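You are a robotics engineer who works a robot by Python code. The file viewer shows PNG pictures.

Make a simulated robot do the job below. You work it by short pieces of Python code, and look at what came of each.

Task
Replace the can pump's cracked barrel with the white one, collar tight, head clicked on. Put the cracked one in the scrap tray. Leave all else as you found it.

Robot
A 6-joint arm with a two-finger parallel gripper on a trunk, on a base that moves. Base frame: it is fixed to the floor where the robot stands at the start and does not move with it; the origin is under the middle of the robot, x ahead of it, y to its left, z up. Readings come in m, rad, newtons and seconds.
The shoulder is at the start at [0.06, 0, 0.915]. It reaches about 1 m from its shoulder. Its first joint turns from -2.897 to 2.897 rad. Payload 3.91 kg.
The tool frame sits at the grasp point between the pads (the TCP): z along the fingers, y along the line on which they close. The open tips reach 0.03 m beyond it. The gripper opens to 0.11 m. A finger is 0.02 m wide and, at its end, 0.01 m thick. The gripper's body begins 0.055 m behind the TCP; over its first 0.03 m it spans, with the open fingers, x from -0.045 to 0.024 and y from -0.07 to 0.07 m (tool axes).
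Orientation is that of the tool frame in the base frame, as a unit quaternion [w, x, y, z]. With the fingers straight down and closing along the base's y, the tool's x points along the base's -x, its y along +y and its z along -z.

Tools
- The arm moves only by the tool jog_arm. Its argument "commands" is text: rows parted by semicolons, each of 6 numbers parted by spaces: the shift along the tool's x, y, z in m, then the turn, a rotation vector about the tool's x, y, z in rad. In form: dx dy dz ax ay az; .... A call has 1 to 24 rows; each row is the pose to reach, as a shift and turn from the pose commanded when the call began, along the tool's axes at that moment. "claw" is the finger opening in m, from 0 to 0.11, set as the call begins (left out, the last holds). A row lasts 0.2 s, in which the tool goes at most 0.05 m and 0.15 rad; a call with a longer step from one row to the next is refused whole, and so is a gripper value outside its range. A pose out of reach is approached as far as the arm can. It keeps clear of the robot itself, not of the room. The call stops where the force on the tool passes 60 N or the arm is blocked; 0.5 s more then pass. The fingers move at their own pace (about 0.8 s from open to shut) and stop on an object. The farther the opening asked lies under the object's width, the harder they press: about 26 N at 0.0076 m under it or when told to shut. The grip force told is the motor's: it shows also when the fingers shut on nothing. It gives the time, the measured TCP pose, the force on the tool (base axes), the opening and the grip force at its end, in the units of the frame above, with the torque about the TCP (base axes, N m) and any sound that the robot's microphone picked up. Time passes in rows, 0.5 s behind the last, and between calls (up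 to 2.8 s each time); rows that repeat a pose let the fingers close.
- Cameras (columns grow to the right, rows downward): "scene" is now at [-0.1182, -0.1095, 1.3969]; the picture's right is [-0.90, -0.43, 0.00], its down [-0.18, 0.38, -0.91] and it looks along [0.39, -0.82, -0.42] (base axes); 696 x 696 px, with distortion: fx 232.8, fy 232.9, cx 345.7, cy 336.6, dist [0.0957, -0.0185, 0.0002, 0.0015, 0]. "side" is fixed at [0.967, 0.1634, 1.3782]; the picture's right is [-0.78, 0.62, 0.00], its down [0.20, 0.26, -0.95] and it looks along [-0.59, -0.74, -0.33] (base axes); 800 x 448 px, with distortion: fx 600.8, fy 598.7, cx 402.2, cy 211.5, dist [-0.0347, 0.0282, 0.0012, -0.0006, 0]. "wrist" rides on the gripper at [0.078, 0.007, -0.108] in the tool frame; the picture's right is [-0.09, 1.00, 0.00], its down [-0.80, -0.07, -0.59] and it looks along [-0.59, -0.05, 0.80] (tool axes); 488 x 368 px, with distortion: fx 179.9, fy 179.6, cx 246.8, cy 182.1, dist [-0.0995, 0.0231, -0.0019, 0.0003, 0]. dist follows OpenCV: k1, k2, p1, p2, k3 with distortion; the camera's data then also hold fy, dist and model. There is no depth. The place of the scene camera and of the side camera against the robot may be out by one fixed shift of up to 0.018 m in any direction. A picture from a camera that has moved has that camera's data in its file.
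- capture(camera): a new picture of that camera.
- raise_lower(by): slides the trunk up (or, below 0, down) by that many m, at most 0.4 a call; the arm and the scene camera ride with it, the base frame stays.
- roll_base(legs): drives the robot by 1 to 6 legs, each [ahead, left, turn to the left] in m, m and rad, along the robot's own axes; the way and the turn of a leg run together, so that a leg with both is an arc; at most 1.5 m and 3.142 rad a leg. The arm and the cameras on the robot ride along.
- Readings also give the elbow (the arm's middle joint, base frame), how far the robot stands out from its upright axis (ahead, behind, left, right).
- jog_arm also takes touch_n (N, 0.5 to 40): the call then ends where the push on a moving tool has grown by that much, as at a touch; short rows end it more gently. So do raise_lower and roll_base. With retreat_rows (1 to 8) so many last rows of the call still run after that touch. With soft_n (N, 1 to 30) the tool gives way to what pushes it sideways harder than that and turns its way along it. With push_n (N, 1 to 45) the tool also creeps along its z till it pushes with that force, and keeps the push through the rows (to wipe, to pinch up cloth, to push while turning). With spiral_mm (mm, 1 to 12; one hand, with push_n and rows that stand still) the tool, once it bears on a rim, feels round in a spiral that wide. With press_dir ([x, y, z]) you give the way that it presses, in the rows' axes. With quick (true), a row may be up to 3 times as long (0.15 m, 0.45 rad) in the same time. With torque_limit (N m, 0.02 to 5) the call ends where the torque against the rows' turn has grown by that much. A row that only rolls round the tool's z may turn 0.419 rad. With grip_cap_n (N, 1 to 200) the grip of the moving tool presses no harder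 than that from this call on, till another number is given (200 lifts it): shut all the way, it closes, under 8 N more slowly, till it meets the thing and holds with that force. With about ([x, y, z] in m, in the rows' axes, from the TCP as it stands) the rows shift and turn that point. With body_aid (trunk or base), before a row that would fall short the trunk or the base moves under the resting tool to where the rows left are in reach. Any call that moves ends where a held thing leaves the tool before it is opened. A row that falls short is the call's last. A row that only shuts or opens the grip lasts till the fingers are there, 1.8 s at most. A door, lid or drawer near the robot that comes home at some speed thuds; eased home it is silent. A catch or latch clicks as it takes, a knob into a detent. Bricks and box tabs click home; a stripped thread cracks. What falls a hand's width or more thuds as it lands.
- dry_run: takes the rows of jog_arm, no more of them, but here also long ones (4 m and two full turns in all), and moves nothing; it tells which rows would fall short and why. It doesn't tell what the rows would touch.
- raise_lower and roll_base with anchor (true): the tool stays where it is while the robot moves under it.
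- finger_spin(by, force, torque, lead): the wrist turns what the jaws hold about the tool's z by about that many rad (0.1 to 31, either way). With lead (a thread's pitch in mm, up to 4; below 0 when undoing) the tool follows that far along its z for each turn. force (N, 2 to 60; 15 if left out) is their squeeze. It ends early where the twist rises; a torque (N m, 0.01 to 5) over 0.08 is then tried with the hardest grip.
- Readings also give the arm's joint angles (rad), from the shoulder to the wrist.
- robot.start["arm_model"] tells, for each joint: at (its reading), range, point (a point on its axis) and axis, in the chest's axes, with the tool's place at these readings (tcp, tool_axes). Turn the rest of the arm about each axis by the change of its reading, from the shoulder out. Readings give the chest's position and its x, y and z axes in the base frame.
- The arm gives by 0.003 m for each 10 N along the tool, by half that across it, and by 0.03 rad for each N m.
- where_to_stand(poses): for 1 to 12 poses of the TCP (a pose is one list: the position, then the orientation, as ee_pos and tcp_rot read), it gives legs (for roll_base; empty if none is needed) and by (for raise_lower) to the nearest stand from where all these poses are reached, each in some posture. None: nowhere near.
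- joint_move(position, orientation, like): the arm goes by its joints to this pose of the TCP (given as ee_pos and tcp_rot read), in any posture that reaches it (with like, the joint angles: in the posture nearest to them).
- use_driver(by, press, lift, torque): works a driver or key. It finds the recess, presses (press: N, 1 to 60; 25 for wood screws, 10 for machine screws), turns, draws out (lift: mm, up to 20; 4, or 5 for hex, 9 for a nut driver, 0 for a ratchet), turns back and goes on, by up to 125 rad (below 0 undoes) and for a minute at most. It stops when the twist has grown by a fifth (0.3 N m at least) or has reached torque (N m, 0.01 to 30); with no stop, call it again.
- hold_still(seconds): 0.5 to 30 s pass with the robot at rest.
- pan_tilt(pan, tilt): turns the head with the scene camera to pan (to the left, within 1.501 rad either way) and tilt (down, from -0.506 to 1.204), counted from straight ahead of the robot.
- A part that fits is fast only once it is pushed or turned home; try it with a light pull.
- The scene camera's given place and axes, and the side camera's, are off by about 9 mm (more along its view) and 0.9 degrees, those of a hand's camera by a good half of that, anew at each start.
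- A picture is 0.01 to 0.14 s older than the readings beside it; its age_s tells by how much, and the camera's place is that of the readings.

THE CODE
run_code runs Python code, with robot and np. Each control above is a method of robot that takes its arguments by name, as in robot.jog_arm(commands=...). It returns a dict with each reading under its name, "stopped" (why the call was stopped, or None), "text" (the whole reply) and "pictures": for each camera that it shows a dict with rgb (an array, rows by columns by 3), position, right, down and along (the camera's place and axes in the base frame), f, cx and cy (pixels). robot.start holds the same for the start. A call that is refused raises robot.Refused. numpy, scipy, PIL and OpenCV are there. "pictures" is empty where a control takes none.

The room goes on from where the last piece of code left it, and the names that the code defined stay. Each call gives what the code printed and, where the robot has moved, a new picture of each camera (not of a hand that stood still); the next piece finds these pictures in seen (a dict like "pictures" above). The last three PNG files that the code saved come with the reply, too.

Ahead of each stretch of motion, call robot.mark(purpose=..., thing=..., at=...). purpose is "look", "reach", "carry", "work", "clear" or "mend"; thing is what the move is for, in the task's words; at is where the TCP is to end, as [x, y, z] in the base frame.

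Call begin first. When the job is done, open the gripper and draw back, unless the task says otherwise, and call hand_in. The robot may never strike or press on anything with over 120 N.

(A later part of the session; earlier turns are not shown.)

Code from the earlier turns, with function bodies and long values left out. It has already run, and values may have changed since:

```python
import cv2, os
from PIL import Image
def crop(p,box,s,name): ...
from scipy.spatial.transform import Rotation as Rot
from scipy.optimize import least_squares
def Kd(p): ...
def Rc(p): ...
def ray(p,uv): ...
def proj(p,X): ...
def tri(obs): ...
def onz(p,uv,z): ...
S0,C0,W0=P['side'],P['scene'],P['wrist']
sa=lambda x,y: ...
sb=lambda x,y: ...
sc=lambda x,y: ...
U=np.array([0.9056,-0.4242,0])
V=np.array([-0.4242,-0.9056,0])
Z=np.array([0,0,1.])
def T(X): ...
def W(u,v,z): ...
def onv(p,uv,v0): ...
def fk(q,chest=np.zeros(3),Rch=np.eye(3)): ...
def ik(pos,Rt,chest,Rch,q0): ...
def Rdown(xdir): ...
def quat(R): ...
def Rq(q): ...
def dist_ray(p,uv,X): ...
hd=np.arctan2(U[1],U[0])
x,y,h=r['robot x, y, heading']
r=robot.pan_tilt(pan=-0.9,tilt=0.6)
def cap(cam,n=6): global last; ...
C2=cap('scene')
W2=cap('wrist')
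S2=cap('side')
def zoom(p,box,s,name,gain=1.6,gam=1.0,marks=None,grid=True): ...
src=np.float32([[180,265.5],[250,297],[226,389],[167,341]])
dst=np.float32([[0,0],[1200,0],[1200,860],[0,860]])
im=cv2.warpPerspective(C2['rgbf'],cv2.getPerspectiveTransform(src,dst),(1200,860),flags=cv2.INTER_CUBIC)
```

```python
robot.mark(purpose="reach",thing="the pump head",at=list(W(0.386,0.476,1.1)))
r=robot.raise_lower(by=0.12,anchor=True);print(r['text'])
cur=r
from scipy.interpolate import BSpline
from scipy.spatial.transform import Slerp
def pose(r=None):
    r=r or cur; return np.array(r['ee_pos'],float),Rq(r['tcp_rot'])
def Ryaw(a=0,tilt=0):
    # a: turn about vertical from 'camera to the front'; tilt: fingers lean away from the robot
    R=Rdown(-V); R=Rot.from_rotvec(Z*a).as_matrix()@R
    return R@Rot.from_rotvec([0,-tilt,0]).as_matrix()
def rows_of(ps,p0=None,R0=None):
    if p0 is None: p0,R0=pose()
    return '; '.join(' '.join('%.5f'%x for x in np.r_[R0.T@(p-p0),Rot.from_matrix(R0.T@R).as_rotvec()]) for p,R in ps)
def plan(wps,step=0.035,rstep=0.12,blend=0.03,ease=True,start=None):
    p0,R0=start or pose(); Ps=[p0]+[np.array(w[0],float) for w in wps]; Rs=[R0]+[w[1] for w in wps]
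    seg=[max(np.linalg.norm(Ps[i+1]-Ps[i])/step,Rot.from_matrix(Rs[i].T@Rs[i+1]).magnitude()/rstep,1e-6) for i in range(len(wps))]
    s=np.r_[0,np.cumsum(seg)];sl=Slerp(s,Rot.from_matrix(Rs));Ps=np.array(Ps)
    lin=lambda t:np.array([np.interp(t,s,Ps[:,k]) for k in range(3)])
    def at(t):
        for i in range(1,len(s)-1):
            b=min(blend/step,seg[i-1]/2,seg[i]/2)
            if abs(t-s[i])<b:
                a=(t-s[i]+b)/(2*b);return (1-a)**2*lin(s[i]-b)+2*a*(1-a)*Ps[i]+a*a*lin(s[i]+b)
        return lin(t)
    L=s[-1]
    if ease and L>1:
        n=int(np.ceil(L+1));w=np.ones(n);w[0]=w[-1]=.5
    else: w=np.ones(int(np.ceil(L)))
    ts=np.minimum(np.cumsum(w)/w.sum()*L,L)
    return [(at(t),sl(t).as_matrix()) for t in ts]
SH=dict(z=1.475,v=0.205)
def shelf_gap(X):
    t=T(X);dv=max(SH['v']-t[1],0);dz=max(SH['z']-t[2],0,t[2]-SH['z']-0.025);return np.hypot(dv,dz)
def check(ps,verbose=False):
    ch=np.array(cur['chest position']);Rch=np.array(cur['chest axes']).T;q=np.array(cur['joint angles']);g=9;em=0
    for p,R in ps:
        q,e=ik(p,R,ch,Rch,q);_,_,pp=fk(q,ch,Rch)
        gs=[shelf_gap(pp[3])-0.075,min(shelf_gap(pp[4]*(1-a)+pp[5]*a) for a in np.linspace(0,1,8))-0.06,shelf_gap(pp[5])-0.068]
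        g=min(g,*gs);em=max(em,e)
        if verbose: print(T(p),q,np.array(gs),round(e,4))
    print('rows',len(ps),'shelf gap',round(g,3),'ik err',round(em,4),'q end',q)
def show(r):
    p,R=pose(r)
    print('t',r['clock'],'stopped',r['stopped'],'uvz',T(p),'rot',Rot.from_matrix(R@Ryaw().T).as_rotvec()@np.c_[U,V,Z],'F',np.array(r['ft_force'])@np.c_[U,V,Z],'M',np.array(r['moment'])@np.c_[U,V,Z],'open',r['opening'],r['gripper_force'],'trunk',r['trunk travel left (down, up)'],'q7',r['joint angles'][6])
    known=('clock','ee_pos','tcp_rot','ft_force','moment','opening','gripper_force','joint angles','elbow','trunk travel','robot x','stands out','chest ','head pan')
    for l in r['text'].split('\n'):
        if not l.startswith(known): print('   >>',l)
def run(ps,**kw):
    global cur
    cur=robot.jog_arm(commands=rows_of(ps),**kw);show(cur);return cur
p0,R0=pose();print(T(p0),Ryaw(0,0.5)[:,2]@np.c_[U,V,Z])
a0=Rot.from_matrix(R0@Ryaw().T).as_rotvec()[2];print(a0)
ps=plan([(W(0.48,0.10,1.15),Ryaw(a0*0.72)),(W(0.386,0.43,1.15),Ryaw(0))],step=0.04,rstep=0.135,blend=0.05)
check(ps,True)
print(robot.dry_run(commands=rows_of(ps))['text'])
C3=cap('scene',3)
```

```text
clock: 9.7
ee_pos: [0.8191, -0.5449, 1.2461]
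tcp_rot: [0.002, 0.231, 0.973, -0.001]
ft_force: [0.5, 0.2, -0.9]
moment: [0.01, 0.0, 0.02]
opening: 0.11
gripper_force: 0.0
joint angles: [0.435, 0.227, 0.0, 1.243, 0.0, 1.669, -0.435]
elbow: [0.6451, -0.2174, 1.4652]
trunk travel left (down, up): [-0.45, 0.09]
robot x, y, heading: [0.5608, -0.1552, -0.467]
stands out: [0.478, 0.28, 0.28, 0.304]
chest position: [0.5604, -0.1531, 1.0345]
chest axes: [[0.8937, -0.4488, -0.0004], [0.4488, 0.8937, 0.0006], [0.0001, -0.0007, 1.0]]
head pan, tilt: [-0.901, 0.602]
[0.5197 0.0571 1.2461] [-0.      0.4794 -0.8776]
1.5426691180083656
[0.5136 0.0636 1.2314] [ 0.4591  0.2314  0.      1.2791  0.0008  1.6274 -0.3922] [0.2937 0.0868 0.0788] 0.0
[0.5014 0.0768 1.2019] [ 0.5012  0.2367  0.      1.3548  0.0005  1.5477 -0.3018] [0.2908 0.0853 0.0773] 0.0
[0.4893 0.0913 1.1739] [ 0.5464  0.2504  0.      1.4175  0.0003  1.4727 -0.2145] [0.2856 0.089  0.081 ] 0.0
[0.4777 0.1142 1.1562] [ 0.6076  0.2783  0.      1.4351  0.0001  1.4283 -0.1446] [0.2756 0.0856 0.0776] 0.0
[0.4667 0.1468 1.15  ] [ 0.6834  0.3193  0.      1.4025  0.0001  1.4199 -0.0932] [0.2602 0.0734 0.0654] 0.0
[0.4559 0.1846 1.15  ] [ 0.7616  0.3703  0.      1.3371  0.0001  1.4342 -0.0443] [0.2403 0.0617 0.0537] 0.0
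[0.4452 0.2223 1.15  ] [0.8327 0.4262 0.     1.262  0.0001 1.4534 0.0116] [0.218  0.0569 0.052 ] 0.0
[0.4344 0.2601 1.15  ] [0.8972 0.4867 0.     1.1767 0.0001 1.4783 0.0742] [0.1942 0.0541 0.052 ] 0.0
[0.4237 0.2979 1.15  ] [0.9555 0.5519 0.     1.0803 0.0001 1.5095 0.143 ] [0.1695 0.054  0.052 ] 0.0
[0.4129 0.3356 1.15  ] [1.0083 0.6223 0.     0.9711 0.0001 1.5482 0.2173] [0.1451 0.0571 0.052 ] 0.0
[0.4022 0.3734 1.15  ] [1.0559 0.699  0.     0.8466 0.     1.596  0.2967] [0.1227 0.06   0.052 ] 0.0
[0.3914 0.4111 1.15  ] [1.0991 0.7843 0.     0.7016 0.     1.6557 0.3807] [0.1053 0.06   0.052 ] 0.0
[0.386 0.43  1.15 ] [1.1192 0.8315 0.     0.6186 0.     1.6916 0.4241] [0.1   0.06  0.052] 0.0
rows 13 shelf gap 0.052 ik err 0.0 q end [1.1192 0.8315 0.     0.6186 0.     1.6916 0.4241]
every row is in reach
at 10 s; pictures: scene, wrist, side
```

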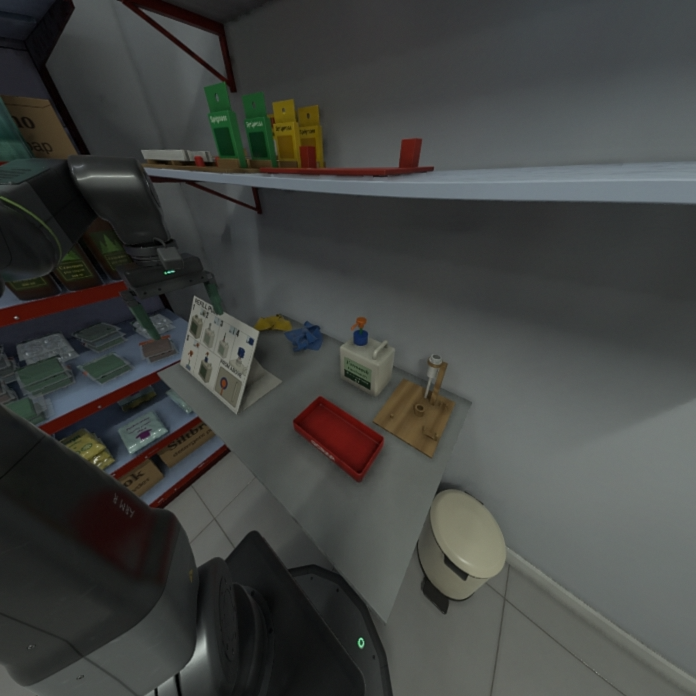

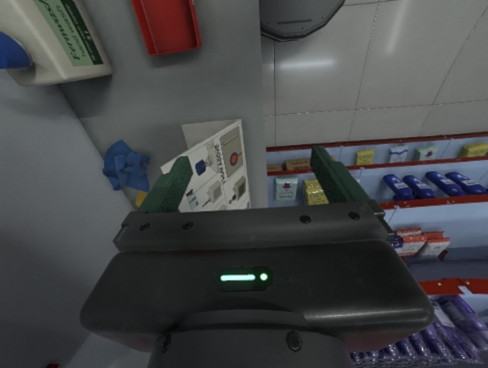

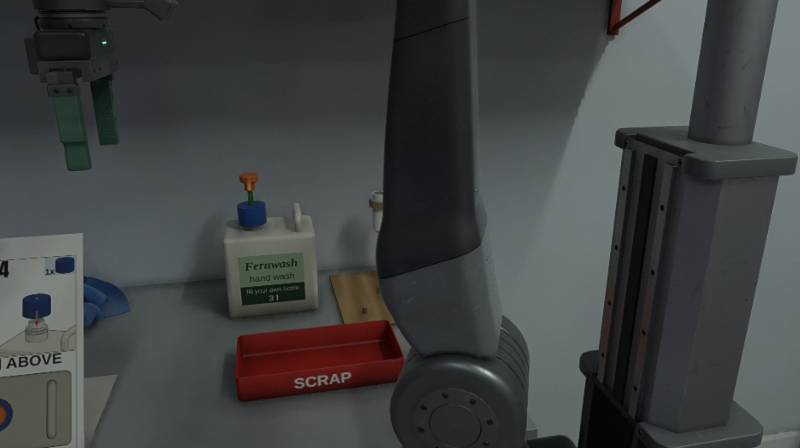

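```python
zz=[T(onv(C3,uv,0.225)) for uv in [(300,190),(500,198),(690,202)]];print(zz)
if min(z[2] for z in zz)>1.45:
    run(ps,claw=0.07)
    W4=cap('wrist');S4=cap('side');C4=cap('scene');r4=cur
    zoom(W4,(0,0,488,240),3,'a.png',1.5)
```

```text
[array([0.3562, 0.225 , 1.4709]), array([0.0645, 0.225 , 1.4706]), array([-0.0568,  0.225 ,  1.4694])]
t 13.4 stopped None uvz [0.3865 0.4276 1.1503] rot [-0.0012 -0.0055 -0.0011] F [-1.1039  1.1797  0.    ] M [-0.0042 -0.0091  0.03  ] open 0.07 0.1 trunk [-0.45, 0.09] q7 0.429
   >> joints allow a turn about the tool's z of: [2.443, -3.316]
at 13 s; pictures: scene, wrist, side, a.png
```

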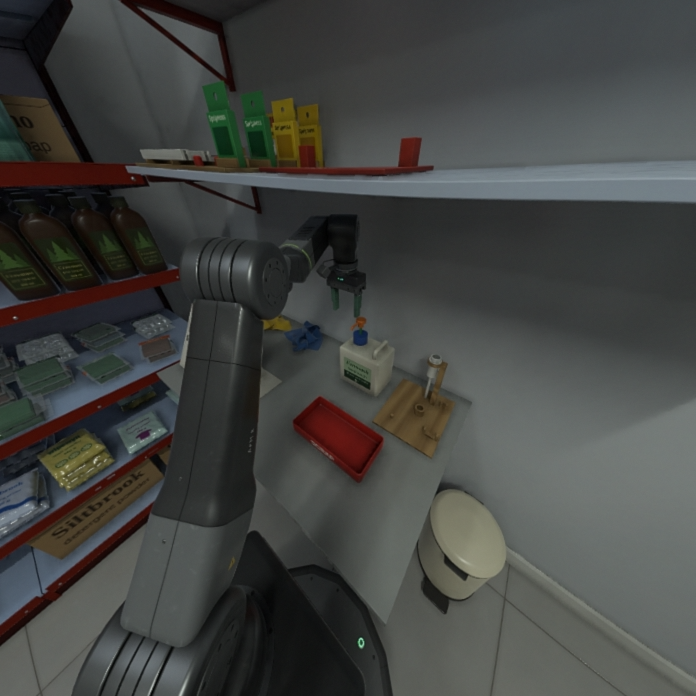

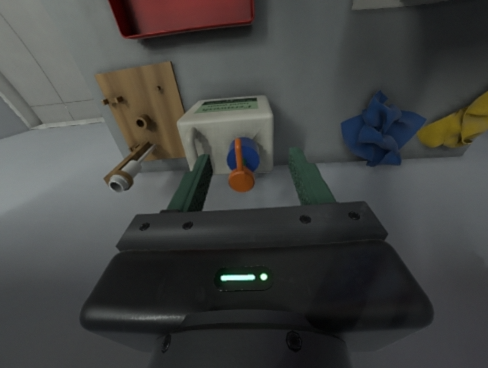

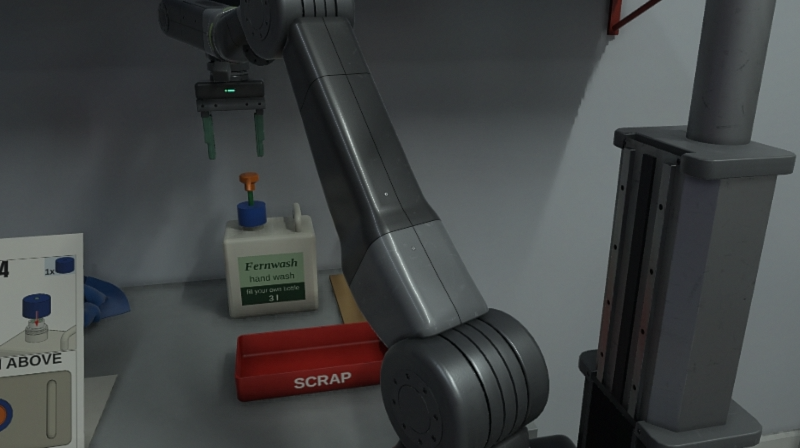

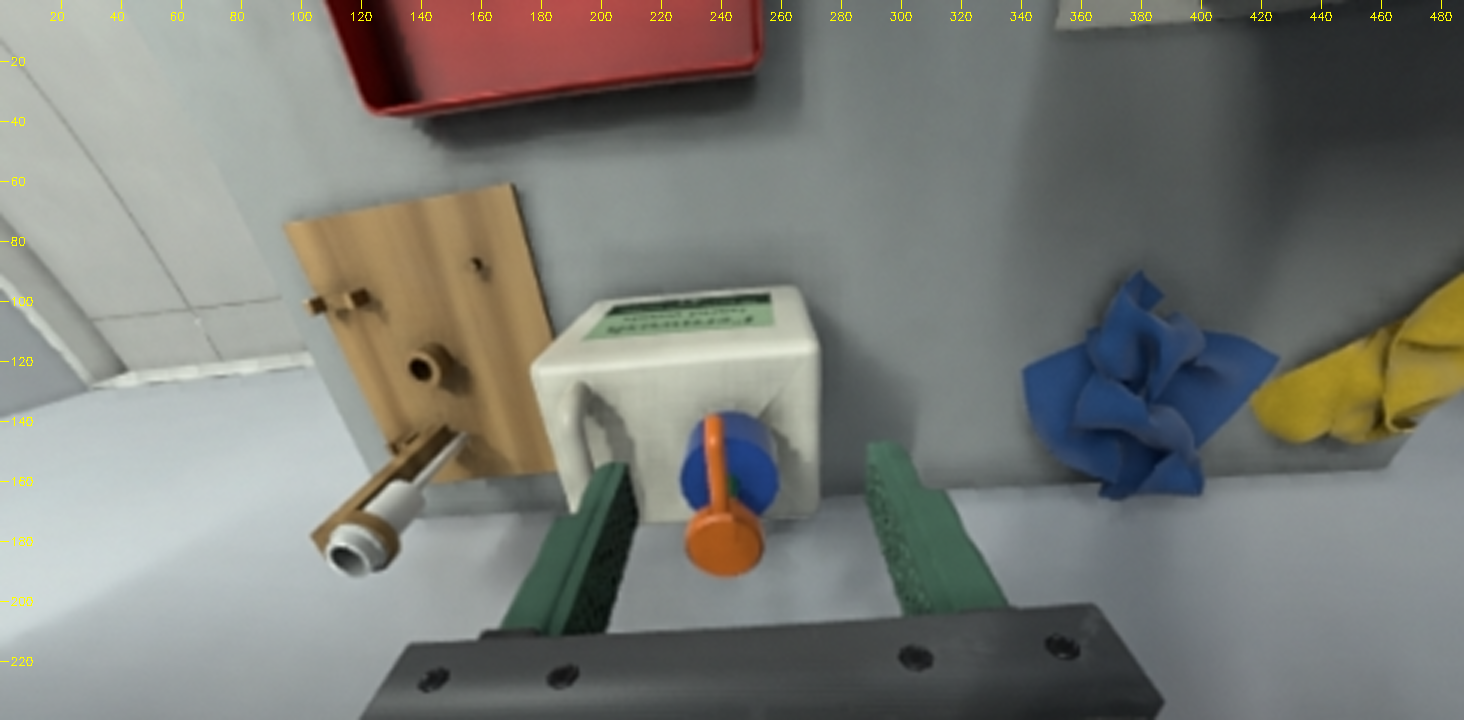

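```python
zoom(W4,(85,50,215,200),8,'a.png',1.6)
zoom(W4,(180,85,330,215),8,'b.png',1.6)
zoom(S4,(185,70,285,235),7,'c.png',2.2)
```

```text
at 13 s; pictures: a.png, b.png, c.png
```

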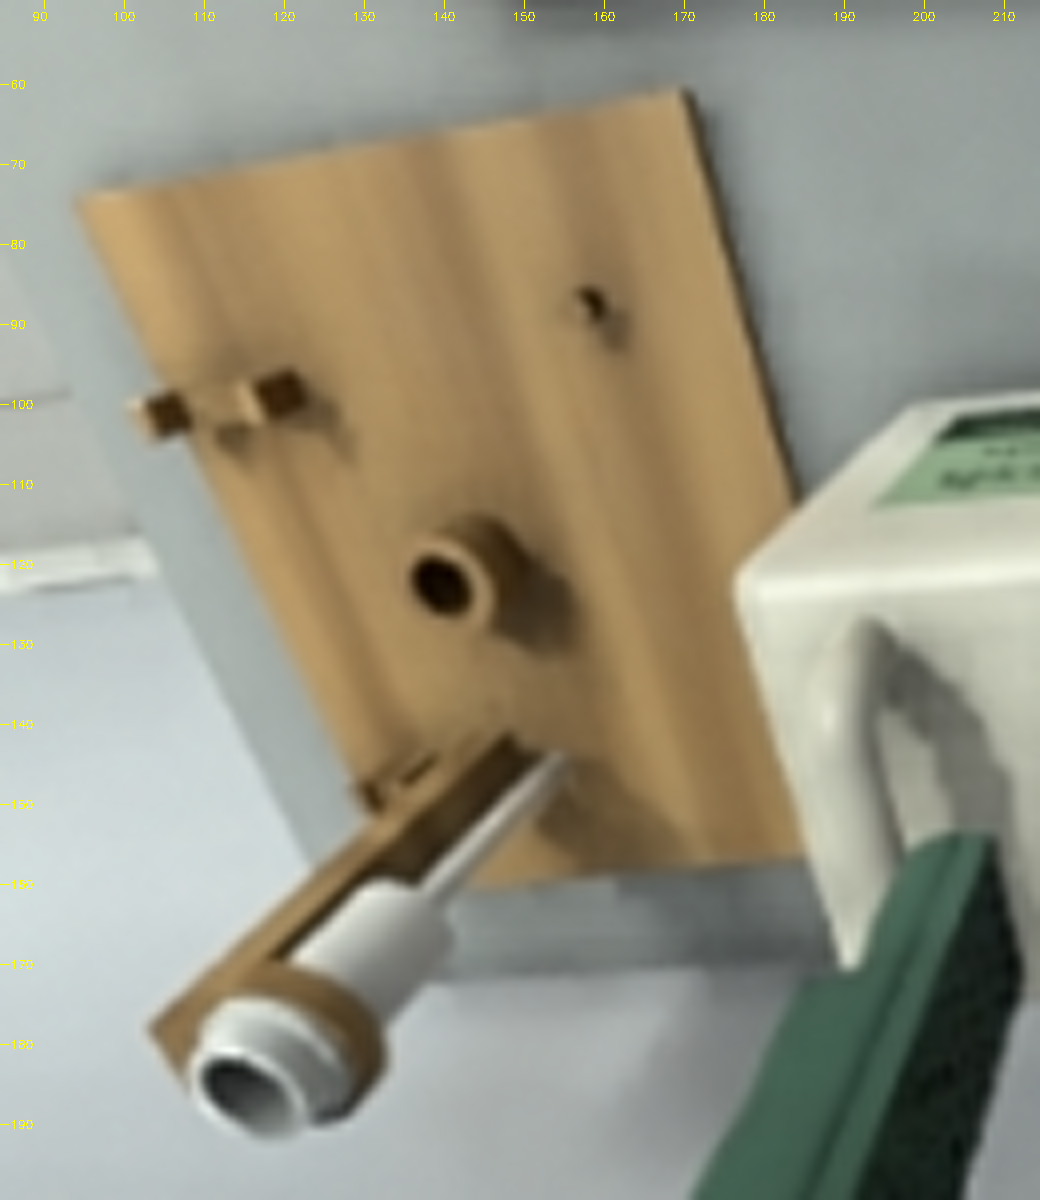

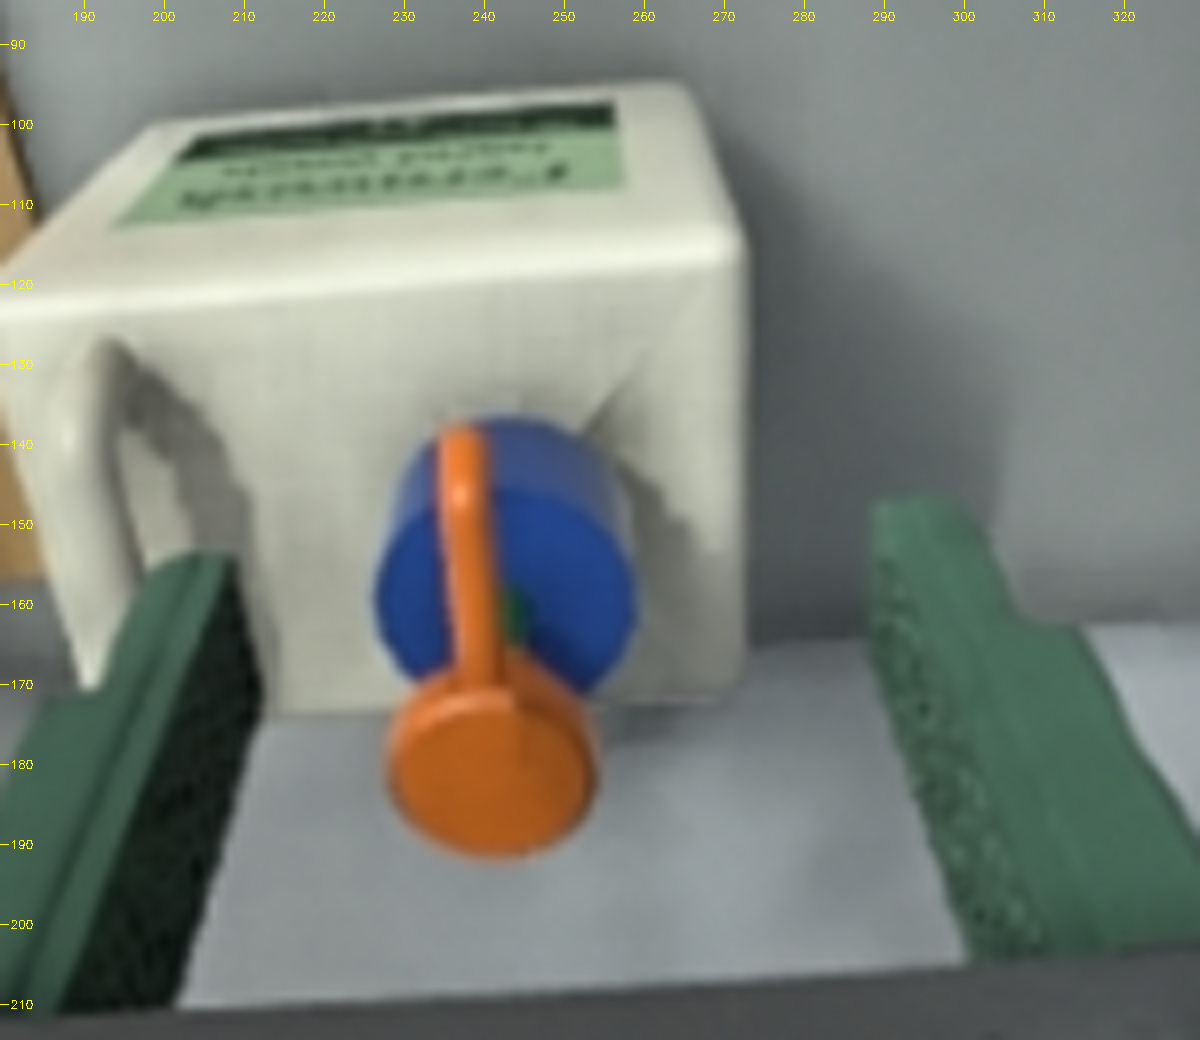

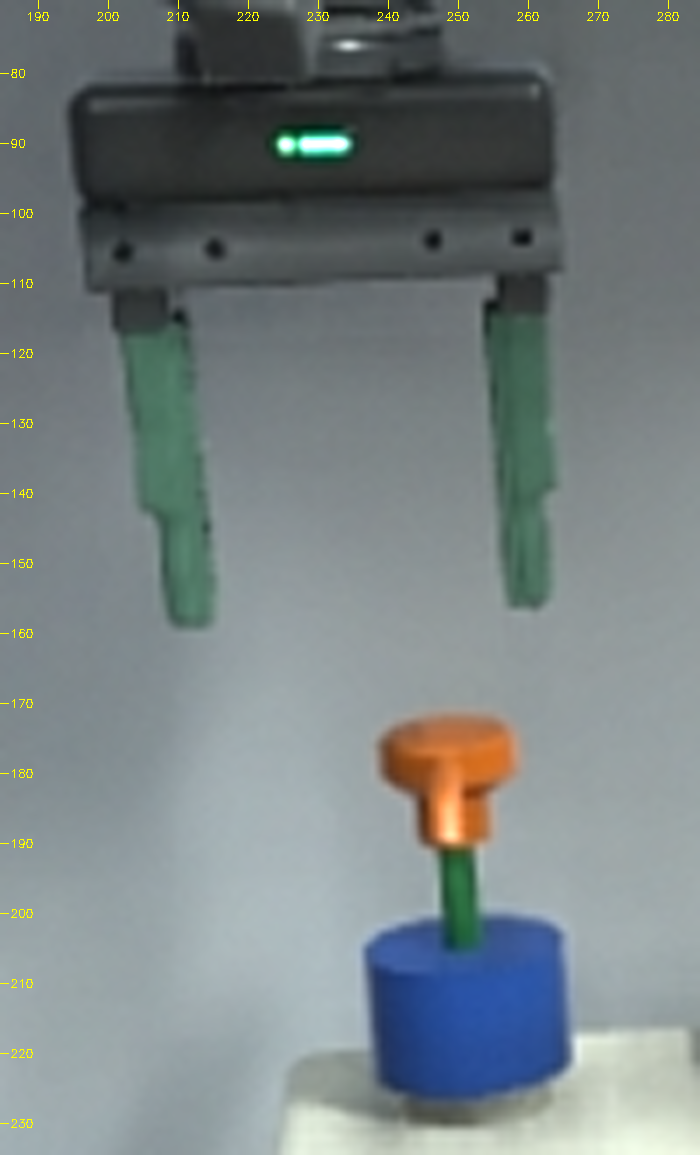

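```python
zoom(S0,(320,180,460,335),7,'a.png',2.0)
zoom(C4,(320,260,480,470),6,'b.png',1.8)
zoom(W0,(0,0,140,200),6,'c.png',1.6)
```

```text
at 13 s; pictures: a.png, b.png, c.png
```

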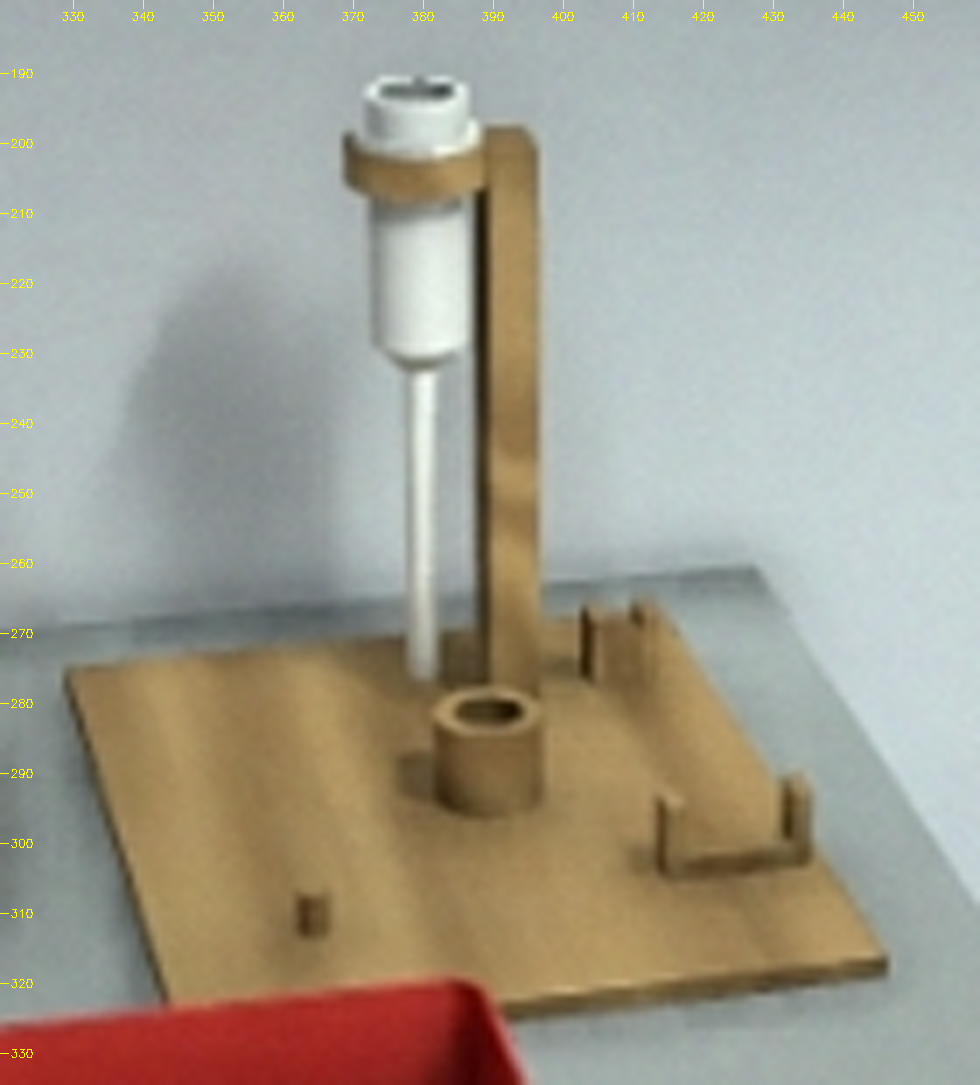

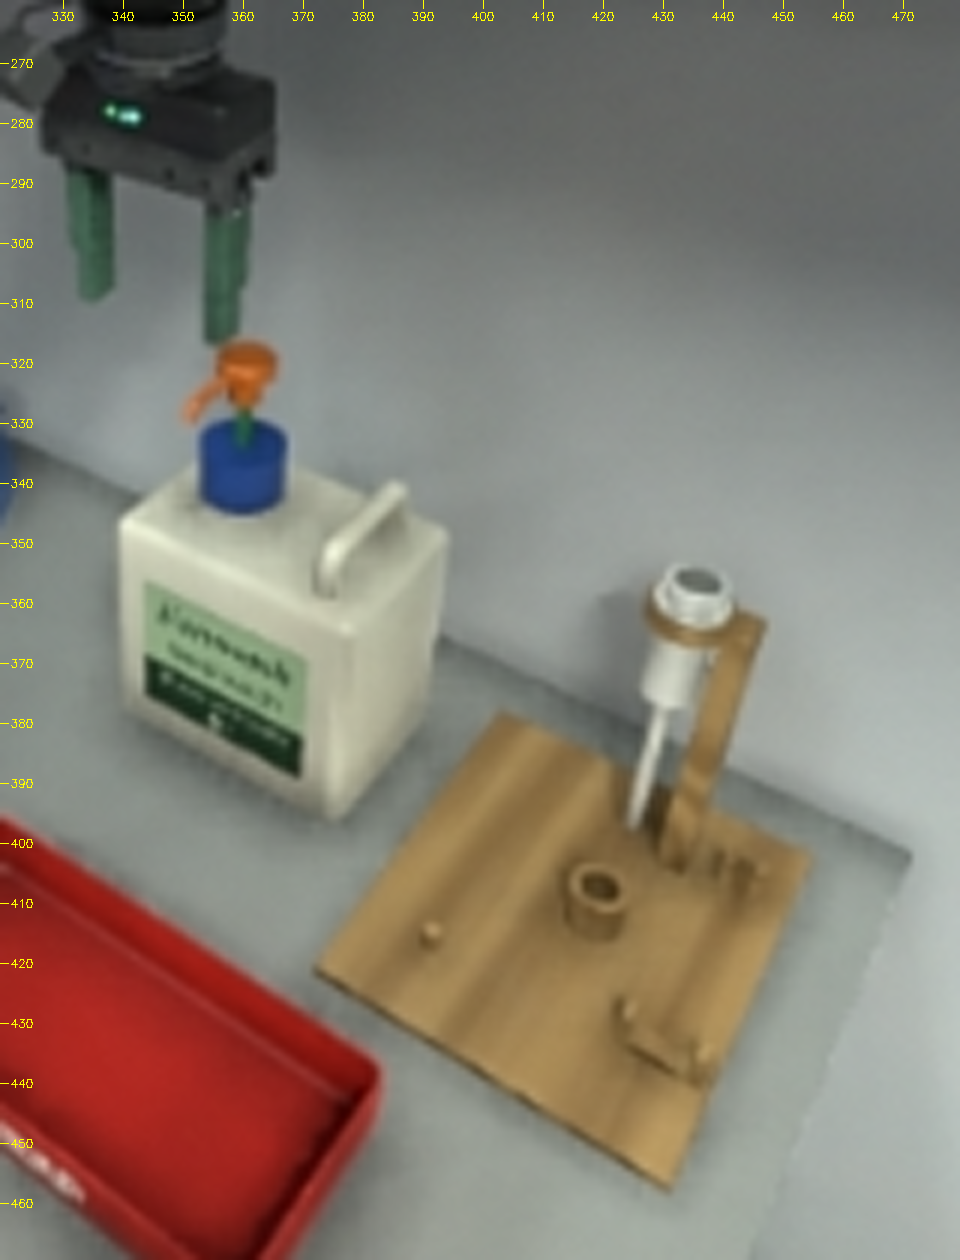

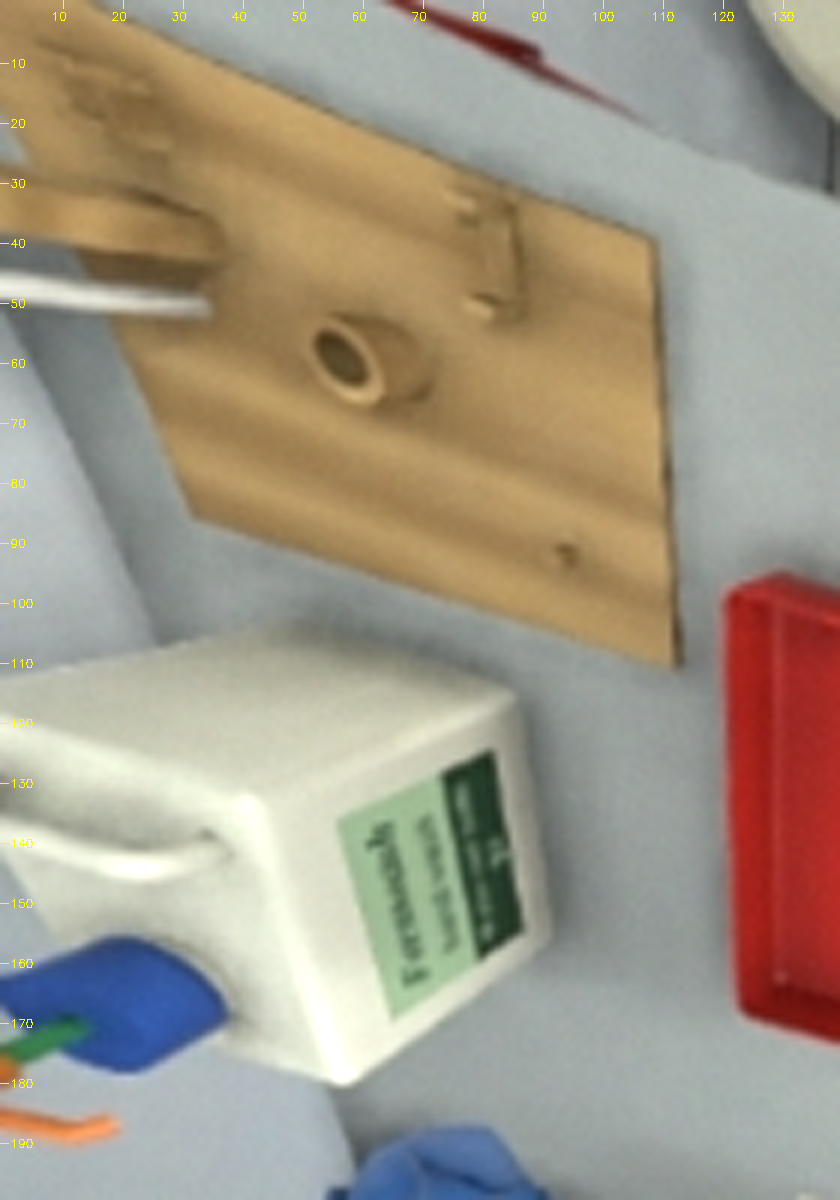

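```python
zoom(W2,(20,0,260,190),5,'a.png',1.6)
a=zoom(S2,(20,25,130,180),6,None,2.4);b=zoom(S0,(505,25,655,180),6,None,2.2);Image.fromarray(np.hstack([a,b])).save('b.png')
zoom(C2,(55,165,265,305),6,'c.png',2.4)
```

```text
at 13 s; pictures: a.png, b.png, c.png
```

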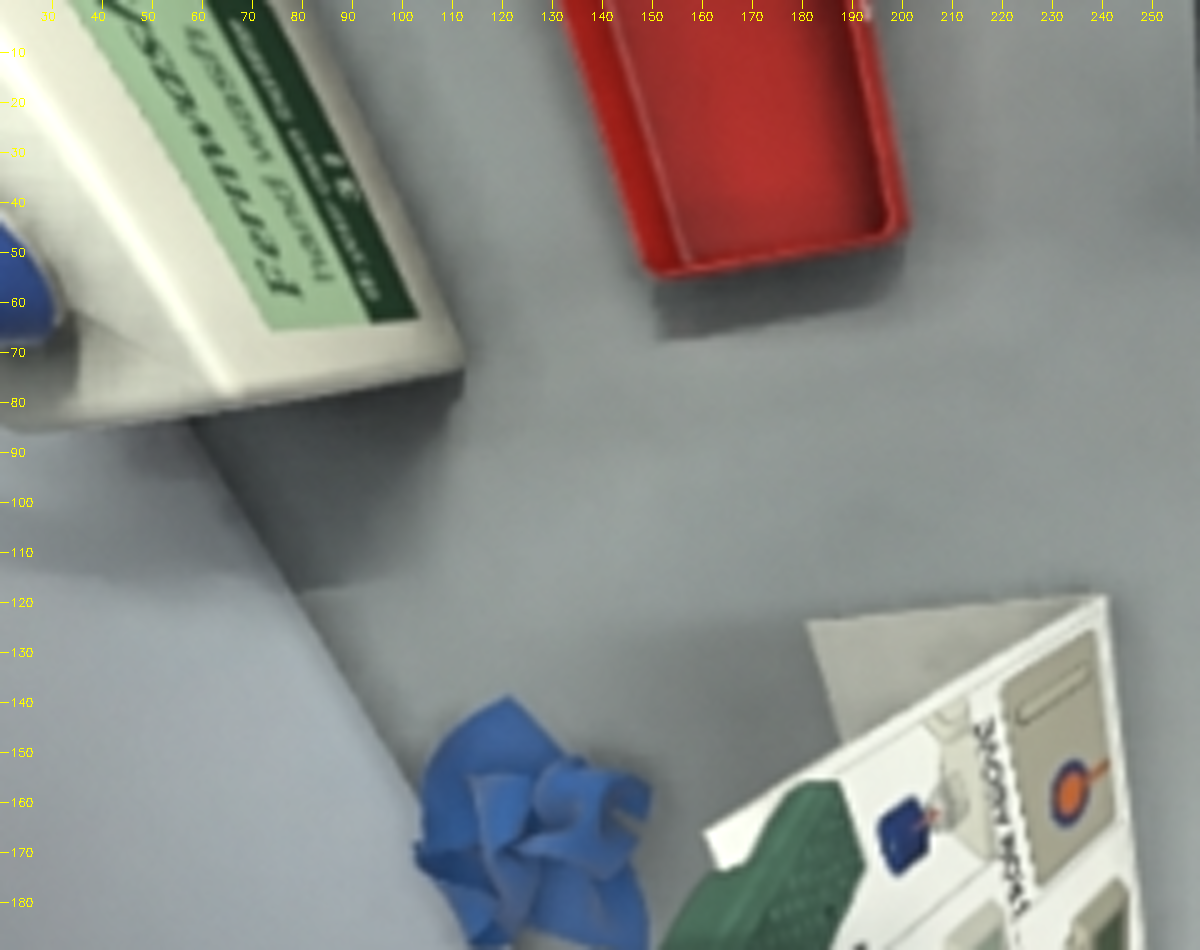

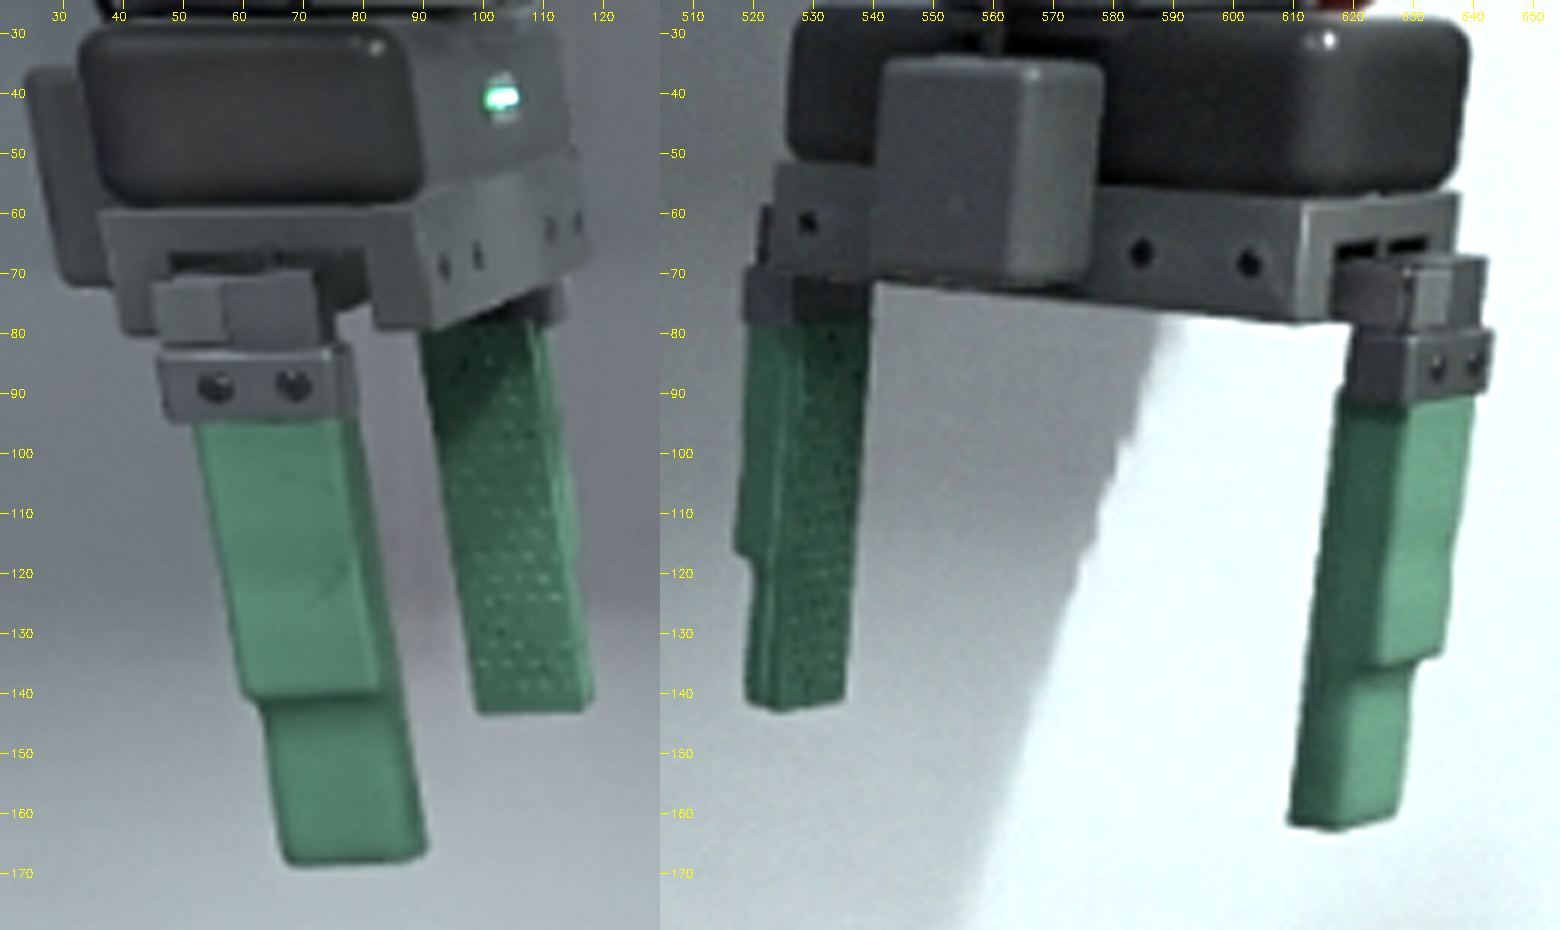

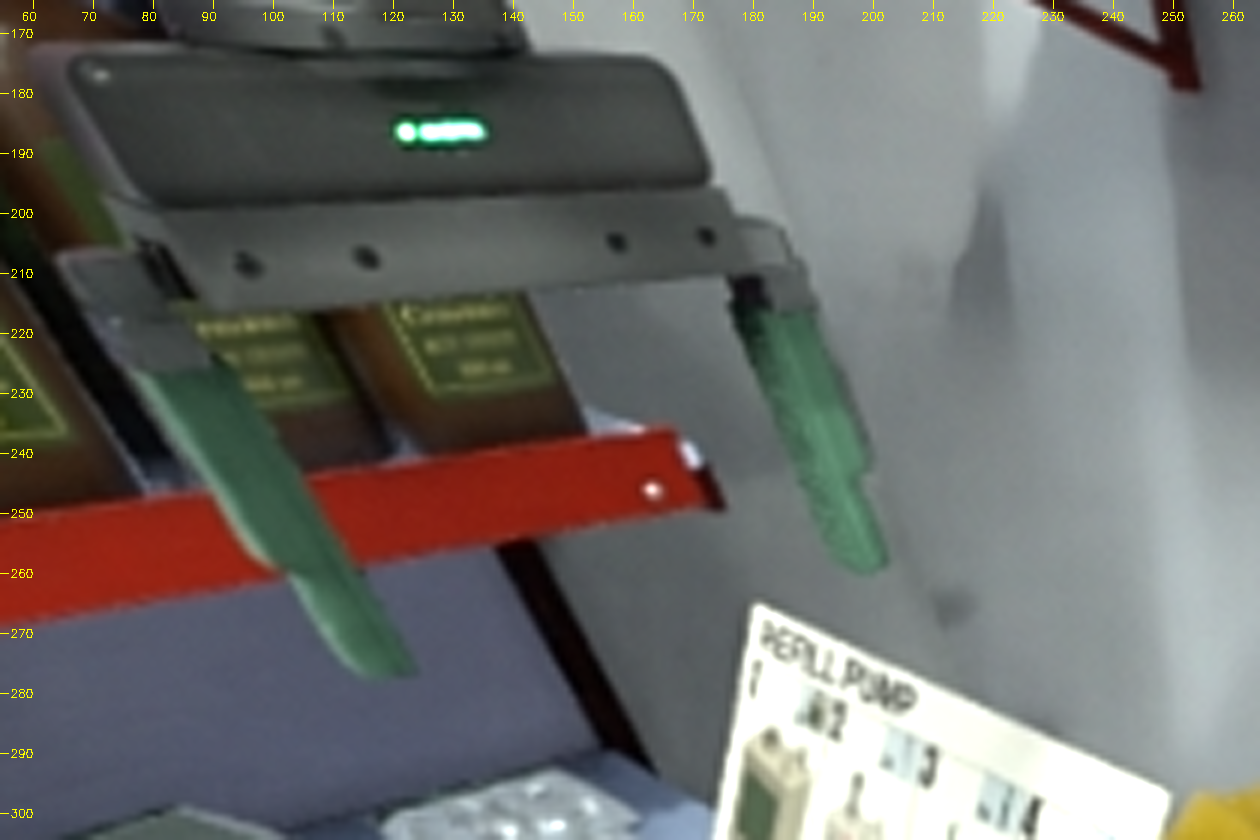

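```python
def zm(x0,y0,s): return lambda X,Y:(x0+(X+.5)/s-.5,y0+(Y+.5)/s-.5)
T0=(np.array([0.4075,-0.2344,1.2472]),Rq([0.002,0,1,-0.002]))
T2=(np.array([0.8193,-0.5443,1.2477]),Rq([0.002,0.231,0.973,-0.001]))
T4=pose(r4)
for w,t in [(W0,T0),(W2,T2),(W4,T4)]: print(t[1].T@(w['position']-t[0]),(Rc(w)@t[1]).ravel())
cam_t=np.mean([t[1].T@(w['position']-t[0]) for w,t in [(W0,T0),(W4,T4)]],0)
cam_R=Rot.from_matrix([Rc(w)@t[1] for w,t in [(W0,T0),(W4,T4),(W2,T2)]]).mean().as_matrix()
def tool_of(w): R=Rc(w).T@cam_R; return w['position']-R@cam_t,R
T0,T2,T4=tool_of(W0),tool_of(W2),tool_of(W4)
views={'S0':(S0,'side',T0),'S2':(S2,'side',T2),'S4':(S4,'side',T4),'C2':(C2,'scene',T2),'C4':(C4,'scene',T4),'C0':(C0,'scene',T0),'W0':(W0,'wrist',T0),'W2':(W2,'wrist',T2),'W4':(W4,'wrist',T4)}
OBS=[]
def add(v,f,d,sig=0.35):
    for k,xy in d.items(): OBS.append((v,k,np.array(f(*xy[:2])),xy[2] if len(xy)>2 else sig))
I=lambda x,y:(x,y)
add('W4',zm(85,50,8),{'bFR':(72,198),'bFL':(680,88),'cup':(441,583),'white':(247,1094),'peg':(575,309,.8)})
add('W4',zm(180,85,8),{'lBL':(613,100),'lBR':(194,137),'lTL':(624,187),'lTR':(108,228,.6),'lML':(617,127),'lMR':(168,165,.5),'head':(492,775,.5),'collar':(505,599,.6),
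  'f:+-70':(234,553,.6),'f:--70':(267,700,.8),'f:++70':(872,499,.6),'f:-+70':(866,650,.8)})
add('W2',zm(110,130,4),{'f:+-110':(310,104,.6),'f:--110':(333,172,.8),'f:++110':(807,63,.6),'f:-+110':(803,136,.8),'s-2':(138,386),'s-1':(311,382),'s+1':(781,357),'s+2':(976,342)})
add('W2',zm(20,0,5),{'lBL':(419,318),'lML':(371,323),'lTL':(270,331),'cBR':(1107,594),'cTR':(701,832),'cFoot':(805,621),'cO':(1070,793)})
add('W4',zm(0,0,3),{'cFoot':(1056,30,.5)})
add('W0',zm(0,0,6),{'bFR':(652,236),'bFL':(675,668),'bBL':(191,515),'cup':(341,358),'lBR':(492,749),'lBL':(525,932),'lMR':(440,774),'lML':(481,961),'lTR':(336,822),'lTL':(394,1019)})
add('S2',zm(215,160,7),{'lTL':(160,681),'lTR':(615,645),'lML':(179,895),'lMR':(626,853),'lBL':(191,1020),'lBR':(633,976),'head':(236,105,.4),'collar':(253,314,.4)})
add('S0',zm(320,180,7),{'bBL':(66,668),'bFR':(888,958),'cup':(488,711),'white':(415,90),'peg':(313,894,.5),'tBR':(756,567,.6)})
add('S4',zm(185,70,7),{'s+2':(123,252),'s+1':(215,248),'s-1':(433,240),'s-2':(522,237),'led':(286,144)},0.25)
add('S2',zm(20,25,6),{'s+2':(444,267),'s+1':(478,256),'s-1':(550,231),'s-2':(578,222),'f:--110':(476,716,.6)})
add('S0',lambda X,Y:zm(505,25,6)(X-660,Y),{'b-2':(808,222),'b+1':(1141,253),'b+2':(1248,263),'f:-+110':(1286,825,.6),'f:+-110':(845,702,.6)})
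add('C2',zm(55,165,6),{'s+2':(248,264),'s+1':(367,257),'s-1':(617,242),'s-2':(707,236),'led':(405,131)})
add('C2',zm(155,255,8),{'cTR':(763,341),'cBR':(573,1085),'cFoot':(982,827,.5),'cO':(462,819)})
add('C2',zm(330,275,7),{'bFL':(313,851),'bFR':(776,1101),'bBL':(546,560),'bBR':(945,718),'cup':(675,750),'white':(811,347),'peg':(462,805,.5),'head':(229,83,.4),'collar':(224,201,.4),'lTL':(97,381),'lTR':(307,467),'lML':(99,484),'lMR':(298,575),'lBL':(100,538),'lBR':(293,633),'tBR':(1074,722,.6)})
add('C4',zm(320,260,6),{'led':(110,110),'bFL':(314,967),'bFR':(671,1186),'bBL':(503,711),'bBR':(813,851),'cup':(599,886),'white':(698,581),'peg':(432,930,.5),'head':(246,357,.4),'collar':(243,441,.4),'lTL':(144,579),'lTR':(308,660),'lML':(145,653),'lMR':(303,737),'lBL':(146,694),'lBR':(300,781),'tBR':(913,855,.6)})
add('C0',sb,{'cTR':(288,182),'cBR':(168,497),'cFoot':(405,428),'bFL':(637,592),'bFR':(764,727),'bBR':(1026,580),'cup':(840,563),'white':(899,338),'tBR':(1104,595)},0.6)
add('S0',lambda X,Y:(X/5-.5,220+Y/5-.5),{'cTR':(416,65),'cFoot':(590,771)})
def blob(p,uv,r,sign=1,ch=None):
    im=p.get('rgbf',p['rgb']).astype(float);g=im.mean(2) if ch is None else im@np.array(ch)
    x,y=uv
    for _ in range(4):
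        yy,xx=np.mgrid[int(y)-r-2:int(y)+r+3,int(x)-r-2:int(x)+r+3];m=np.hypot(xx-x,yy-y)<=r;a=sign*g[yy,xx]
        w=np.clip(a-(0.6*a[m].min()+0.4*a[m].max()),0,0.3*np.ptp(a[m]))*m;x,y=(w*xx).sum()/w.sum(),(w*yy).sum()/w.sum()
    return x,y
add('W4',I,{'led':blob(W4,(263.5,276.5),6)})
def corr(p,d):
    R=Rot.from_rotvec(d[3:]).as_matrix()@Rc(p);q=dict(p);q['position']=p['position']+Rc(p).T@d[:3];q['right'],q['down'],q['along']=R;return q
def istool(k): return k[:2] in('f:','s+','s-','b+','b-') or k=='led'
def BA(verbose=True):
    global CAL,PT,HP
    names=sorted({k for _,k,_,_ in OBS if not istool(k)});vn=list(views)
    X0=[tri([(views[v][0],uv) for v,k,uv,_ in OBS if k==n])[0] for n in names]
    h0=np.array([0.024,0.03,0.055,-0.07,0.025,0.008,-0.095])
    x0=np.r_[np.zeros(18),h0,np.ravel(X0),np.zeros(6*len(vn))];ci={'side':0,'scene':1,'wrist':2}
    pri=np.r_[[.012]*3,[.012]*3,[.012]*3,[.012]*3,[.004]*3,[.007]*3]
    def f(x,det=False):
        h=x[18:25];X=x[25:25+3*len(names)].reshape(-1,3);e=x[25+3*len(names):].reshape(-1,6);out=[]
        for j,v in enumerate(vn):
            p,c,t=views[v];pc=corr(p,x[6*ci[c]:6*ci[c]+6]+(e[j] if c!='side' else 0));ob=[o for o in OBS if o[0]==v];Xs=[]
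            for _,k,uv,s in ob:
                if istool(k):
                    sg=lambda ch:1 if ch=='+' else -1
                    if k=='led': y=h[4:7]
                    elif k[0]=='f': y=np.array([0.01*sg(k[2]),sg(k[3])*float(k[4:])/2000,0.03])
                    else: y=np.array([h[0]*(1 if k[0]=='s' else -1),sg(k[1])*h[int(k[2])],h[3]])
                    Y=t[0]+t[1]@y
                    if c=='wrist':
                        p1=corr(p,x[12:18]);Y=pc['position']+Rc(pc).T@(Rc(p1)@(Y-p1['position']))
                    if c=='side': Y=Y+e[j,:3]
                    Xs.append(Y)
                else: Xs.append(X[names.index(k)])
            d=proj(pc,Xs)-np.array([o[2] for o in ob])
            if det: print(v,'rms',np.sqrt((d**2).mean()).round(2),[(o[1],dd.round(1).tolist()) for o,dd in zip(ob,d) if np.abs(dd).max()>0.7])
            out.append((d/np.array([o[3] for o in ob])[:,None]).ravel())
        return np.r_[np.concatenate(out),x[:18]/pri,(e/np.r_[[.0006]*3,[.0015]*3]).ravel(),(h-h0)/0.02]
    s=least_squares(f,x0,x_scale=0.001,loss='soft_l1',f_scale=2,max_nfev=25);x=s.x
    if verbose: f(x,True)
    sd=np.sqrt(np.diag(np.linalg.inv(s.jac.T@s.jac)))
    CAL={c:x[6*i:6*i+6] for c,i in ci.items()};HP=x[18:25]
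    PT={n:x[25+3*i:28+3*i] for i,n in enumerate(names)}
    for c,i in ci.items(): print(c,CAL[c],sd[6*i:6*i+6])
    print('hand',HP)
    for i,n in enumerate(names): print(n,T(PT[n]),sd[25+3*i:28+3*i])
import time;t_=time.time();BA();print(time.time()-t_)
```

```text
[ 0.0772  0.0085 -0.1086] [-0.0871  0.9962 -0.0024 -0.8019 -0.0716 -0.5932 -0.5911 -0.0498  0.8051]
[ 0.078   0.008  -0.1071] [-0.0859  0.9963  0.0011 -0.801  -0.0684 -0.5948 -0.5925 -0.0519  0.8039]
[ 0.0783  0.0064 -0.1085] [-0.0886  0.9961 -0.0014 -0.8011 -0.0721 -0.5941 -0.5919 -0.0515  0.8044]
S0 rms 1.01 [('bBL', [-0.6, 0.7]), ('f:-+110', [1.1, 3.3]), ('f:+-110', [2.0, 2.8])]
S2 rms 0.63 [('f:--110', [-0.2, 3.0])]
S4 rms 0.19 []
C2 rms 0.6 [('cBR', [-0.6, -1.3]), ('cO', [-1.2, -3.3])]
C4 rms 0.45 [('led', [2.4, 0.5])]
C0 rms 0.57 [('cBR', [-1.3, -0.6]), ('cFoot', [1.1, 0.7]), ('bBR', [-0.9, -0.6])]
W0 rms 0.42 [('bFR', [-0.5, 1.3]), ('cup', [0.4, 0.9])]
W2 rms 0.92 [('f:+-110', [1.6, -1.2]), ('f:--110', [1.3, -0.1]), ('f:++110', [-1.5, 0.5]), ('f:-+110', [-3.0, 1.4]), ('cBR', [-0.2, -1.2]), ('cTR', [-0.0, 0.8]), ('cFoot', [0.3, 0.9]), ('cO', [-0.1, -1.6])]
W4 rms 0.49 [('f:+-70', [1.1, -0.9]), ('f:--70', [1.1, -0.9]), ('f:++70', [-1.1, 0.3]), ('f:-+70', [-1.3, 0.6])]
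side [ 0.0102  0.0033  0.0262 -0.0045  0.0055 -0.0048] [0.0024 0.0022 0.002  0.0022 0.0028 0.0017]
scene [ 0.0142  0.0085  0.011   0.011   0.0035 -0.0075] [0.0024 0.0021 0.0013 0.0027 0.0031 0.0022]
wrist [-0.0019  0.001  -0.0088  0.0019  0.0049  0.009 ] [0.0003 0.0005 0.0009 0.0027 0.0024 0.0018]
hand [ 0.0249  0.0247  0.0451 -0.0667  0.0277  0.0061 -0.0909]
bBL [0.2276 0.5776 0.8129] [0.0016 0.003  0.0028]
bBR [0.0363 0.5679 0.8229] [0.0023 0.0042 0.0041]
bFL [0.224  0.3352 0.817 ] [0.0013 0.0014 0.0021]
bFR [0.033  0.3379 0.8149] [0.0016 0.0015 0.0021]
cBR [0.5935 0.0888 0.831 ] [0.0032 0.0026 0.0048]
cFoot [0.5999 0.2801 0.815 ] [0.0013 0.0017 0.0021]
cO [0.6825 0.1184 0.904 ] [0.0087 0.0069 0.0145]
cTR [0.599  0.2396 1.0721] [0.001  0.0016 0.0016]
collar [0.3748 0.4804 1.0202] [0.0013 0.0018 0.0017]
cup [0.1177 0.4543 0.8444] [0.0015 0.0016 0.002 ]
head [0.3744 0.4807 1.078 ] [0.0012 0.0017 0.0016]
lBL [0.4059 0.4247 0.8414] [0.0012 0.0016 0.0021]
lBR [0.2887 0.4233 0.8408] [0.0013 0.0016 0.0021]
lML [0.4057 0.4243 0.8777] [0.0012 0.0015 0.0019]
lMR [0.2886 0.4227 0.8777] [0.0012 0.0016 0.0019]
lTL [0.4053 0.4241 0.9391] [0.0011 0.0014 0.0018]
lTR [0.2883 0.4224 0.939 ] [0.0012 0.0015 0.0018]
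peg [0.1814 0.3848 0.829 ] [0.0015 0.0018 0.0023]
tBR [-0.0075  0.6137  0.8101] [0.0023 0.0031 0.0028]
white [0.1231 0.5228 1.0113] [0.0016 0.0016 0.0016]
2.8799166679382324
at 13 s; pictures: none, as the robot has not moved
```

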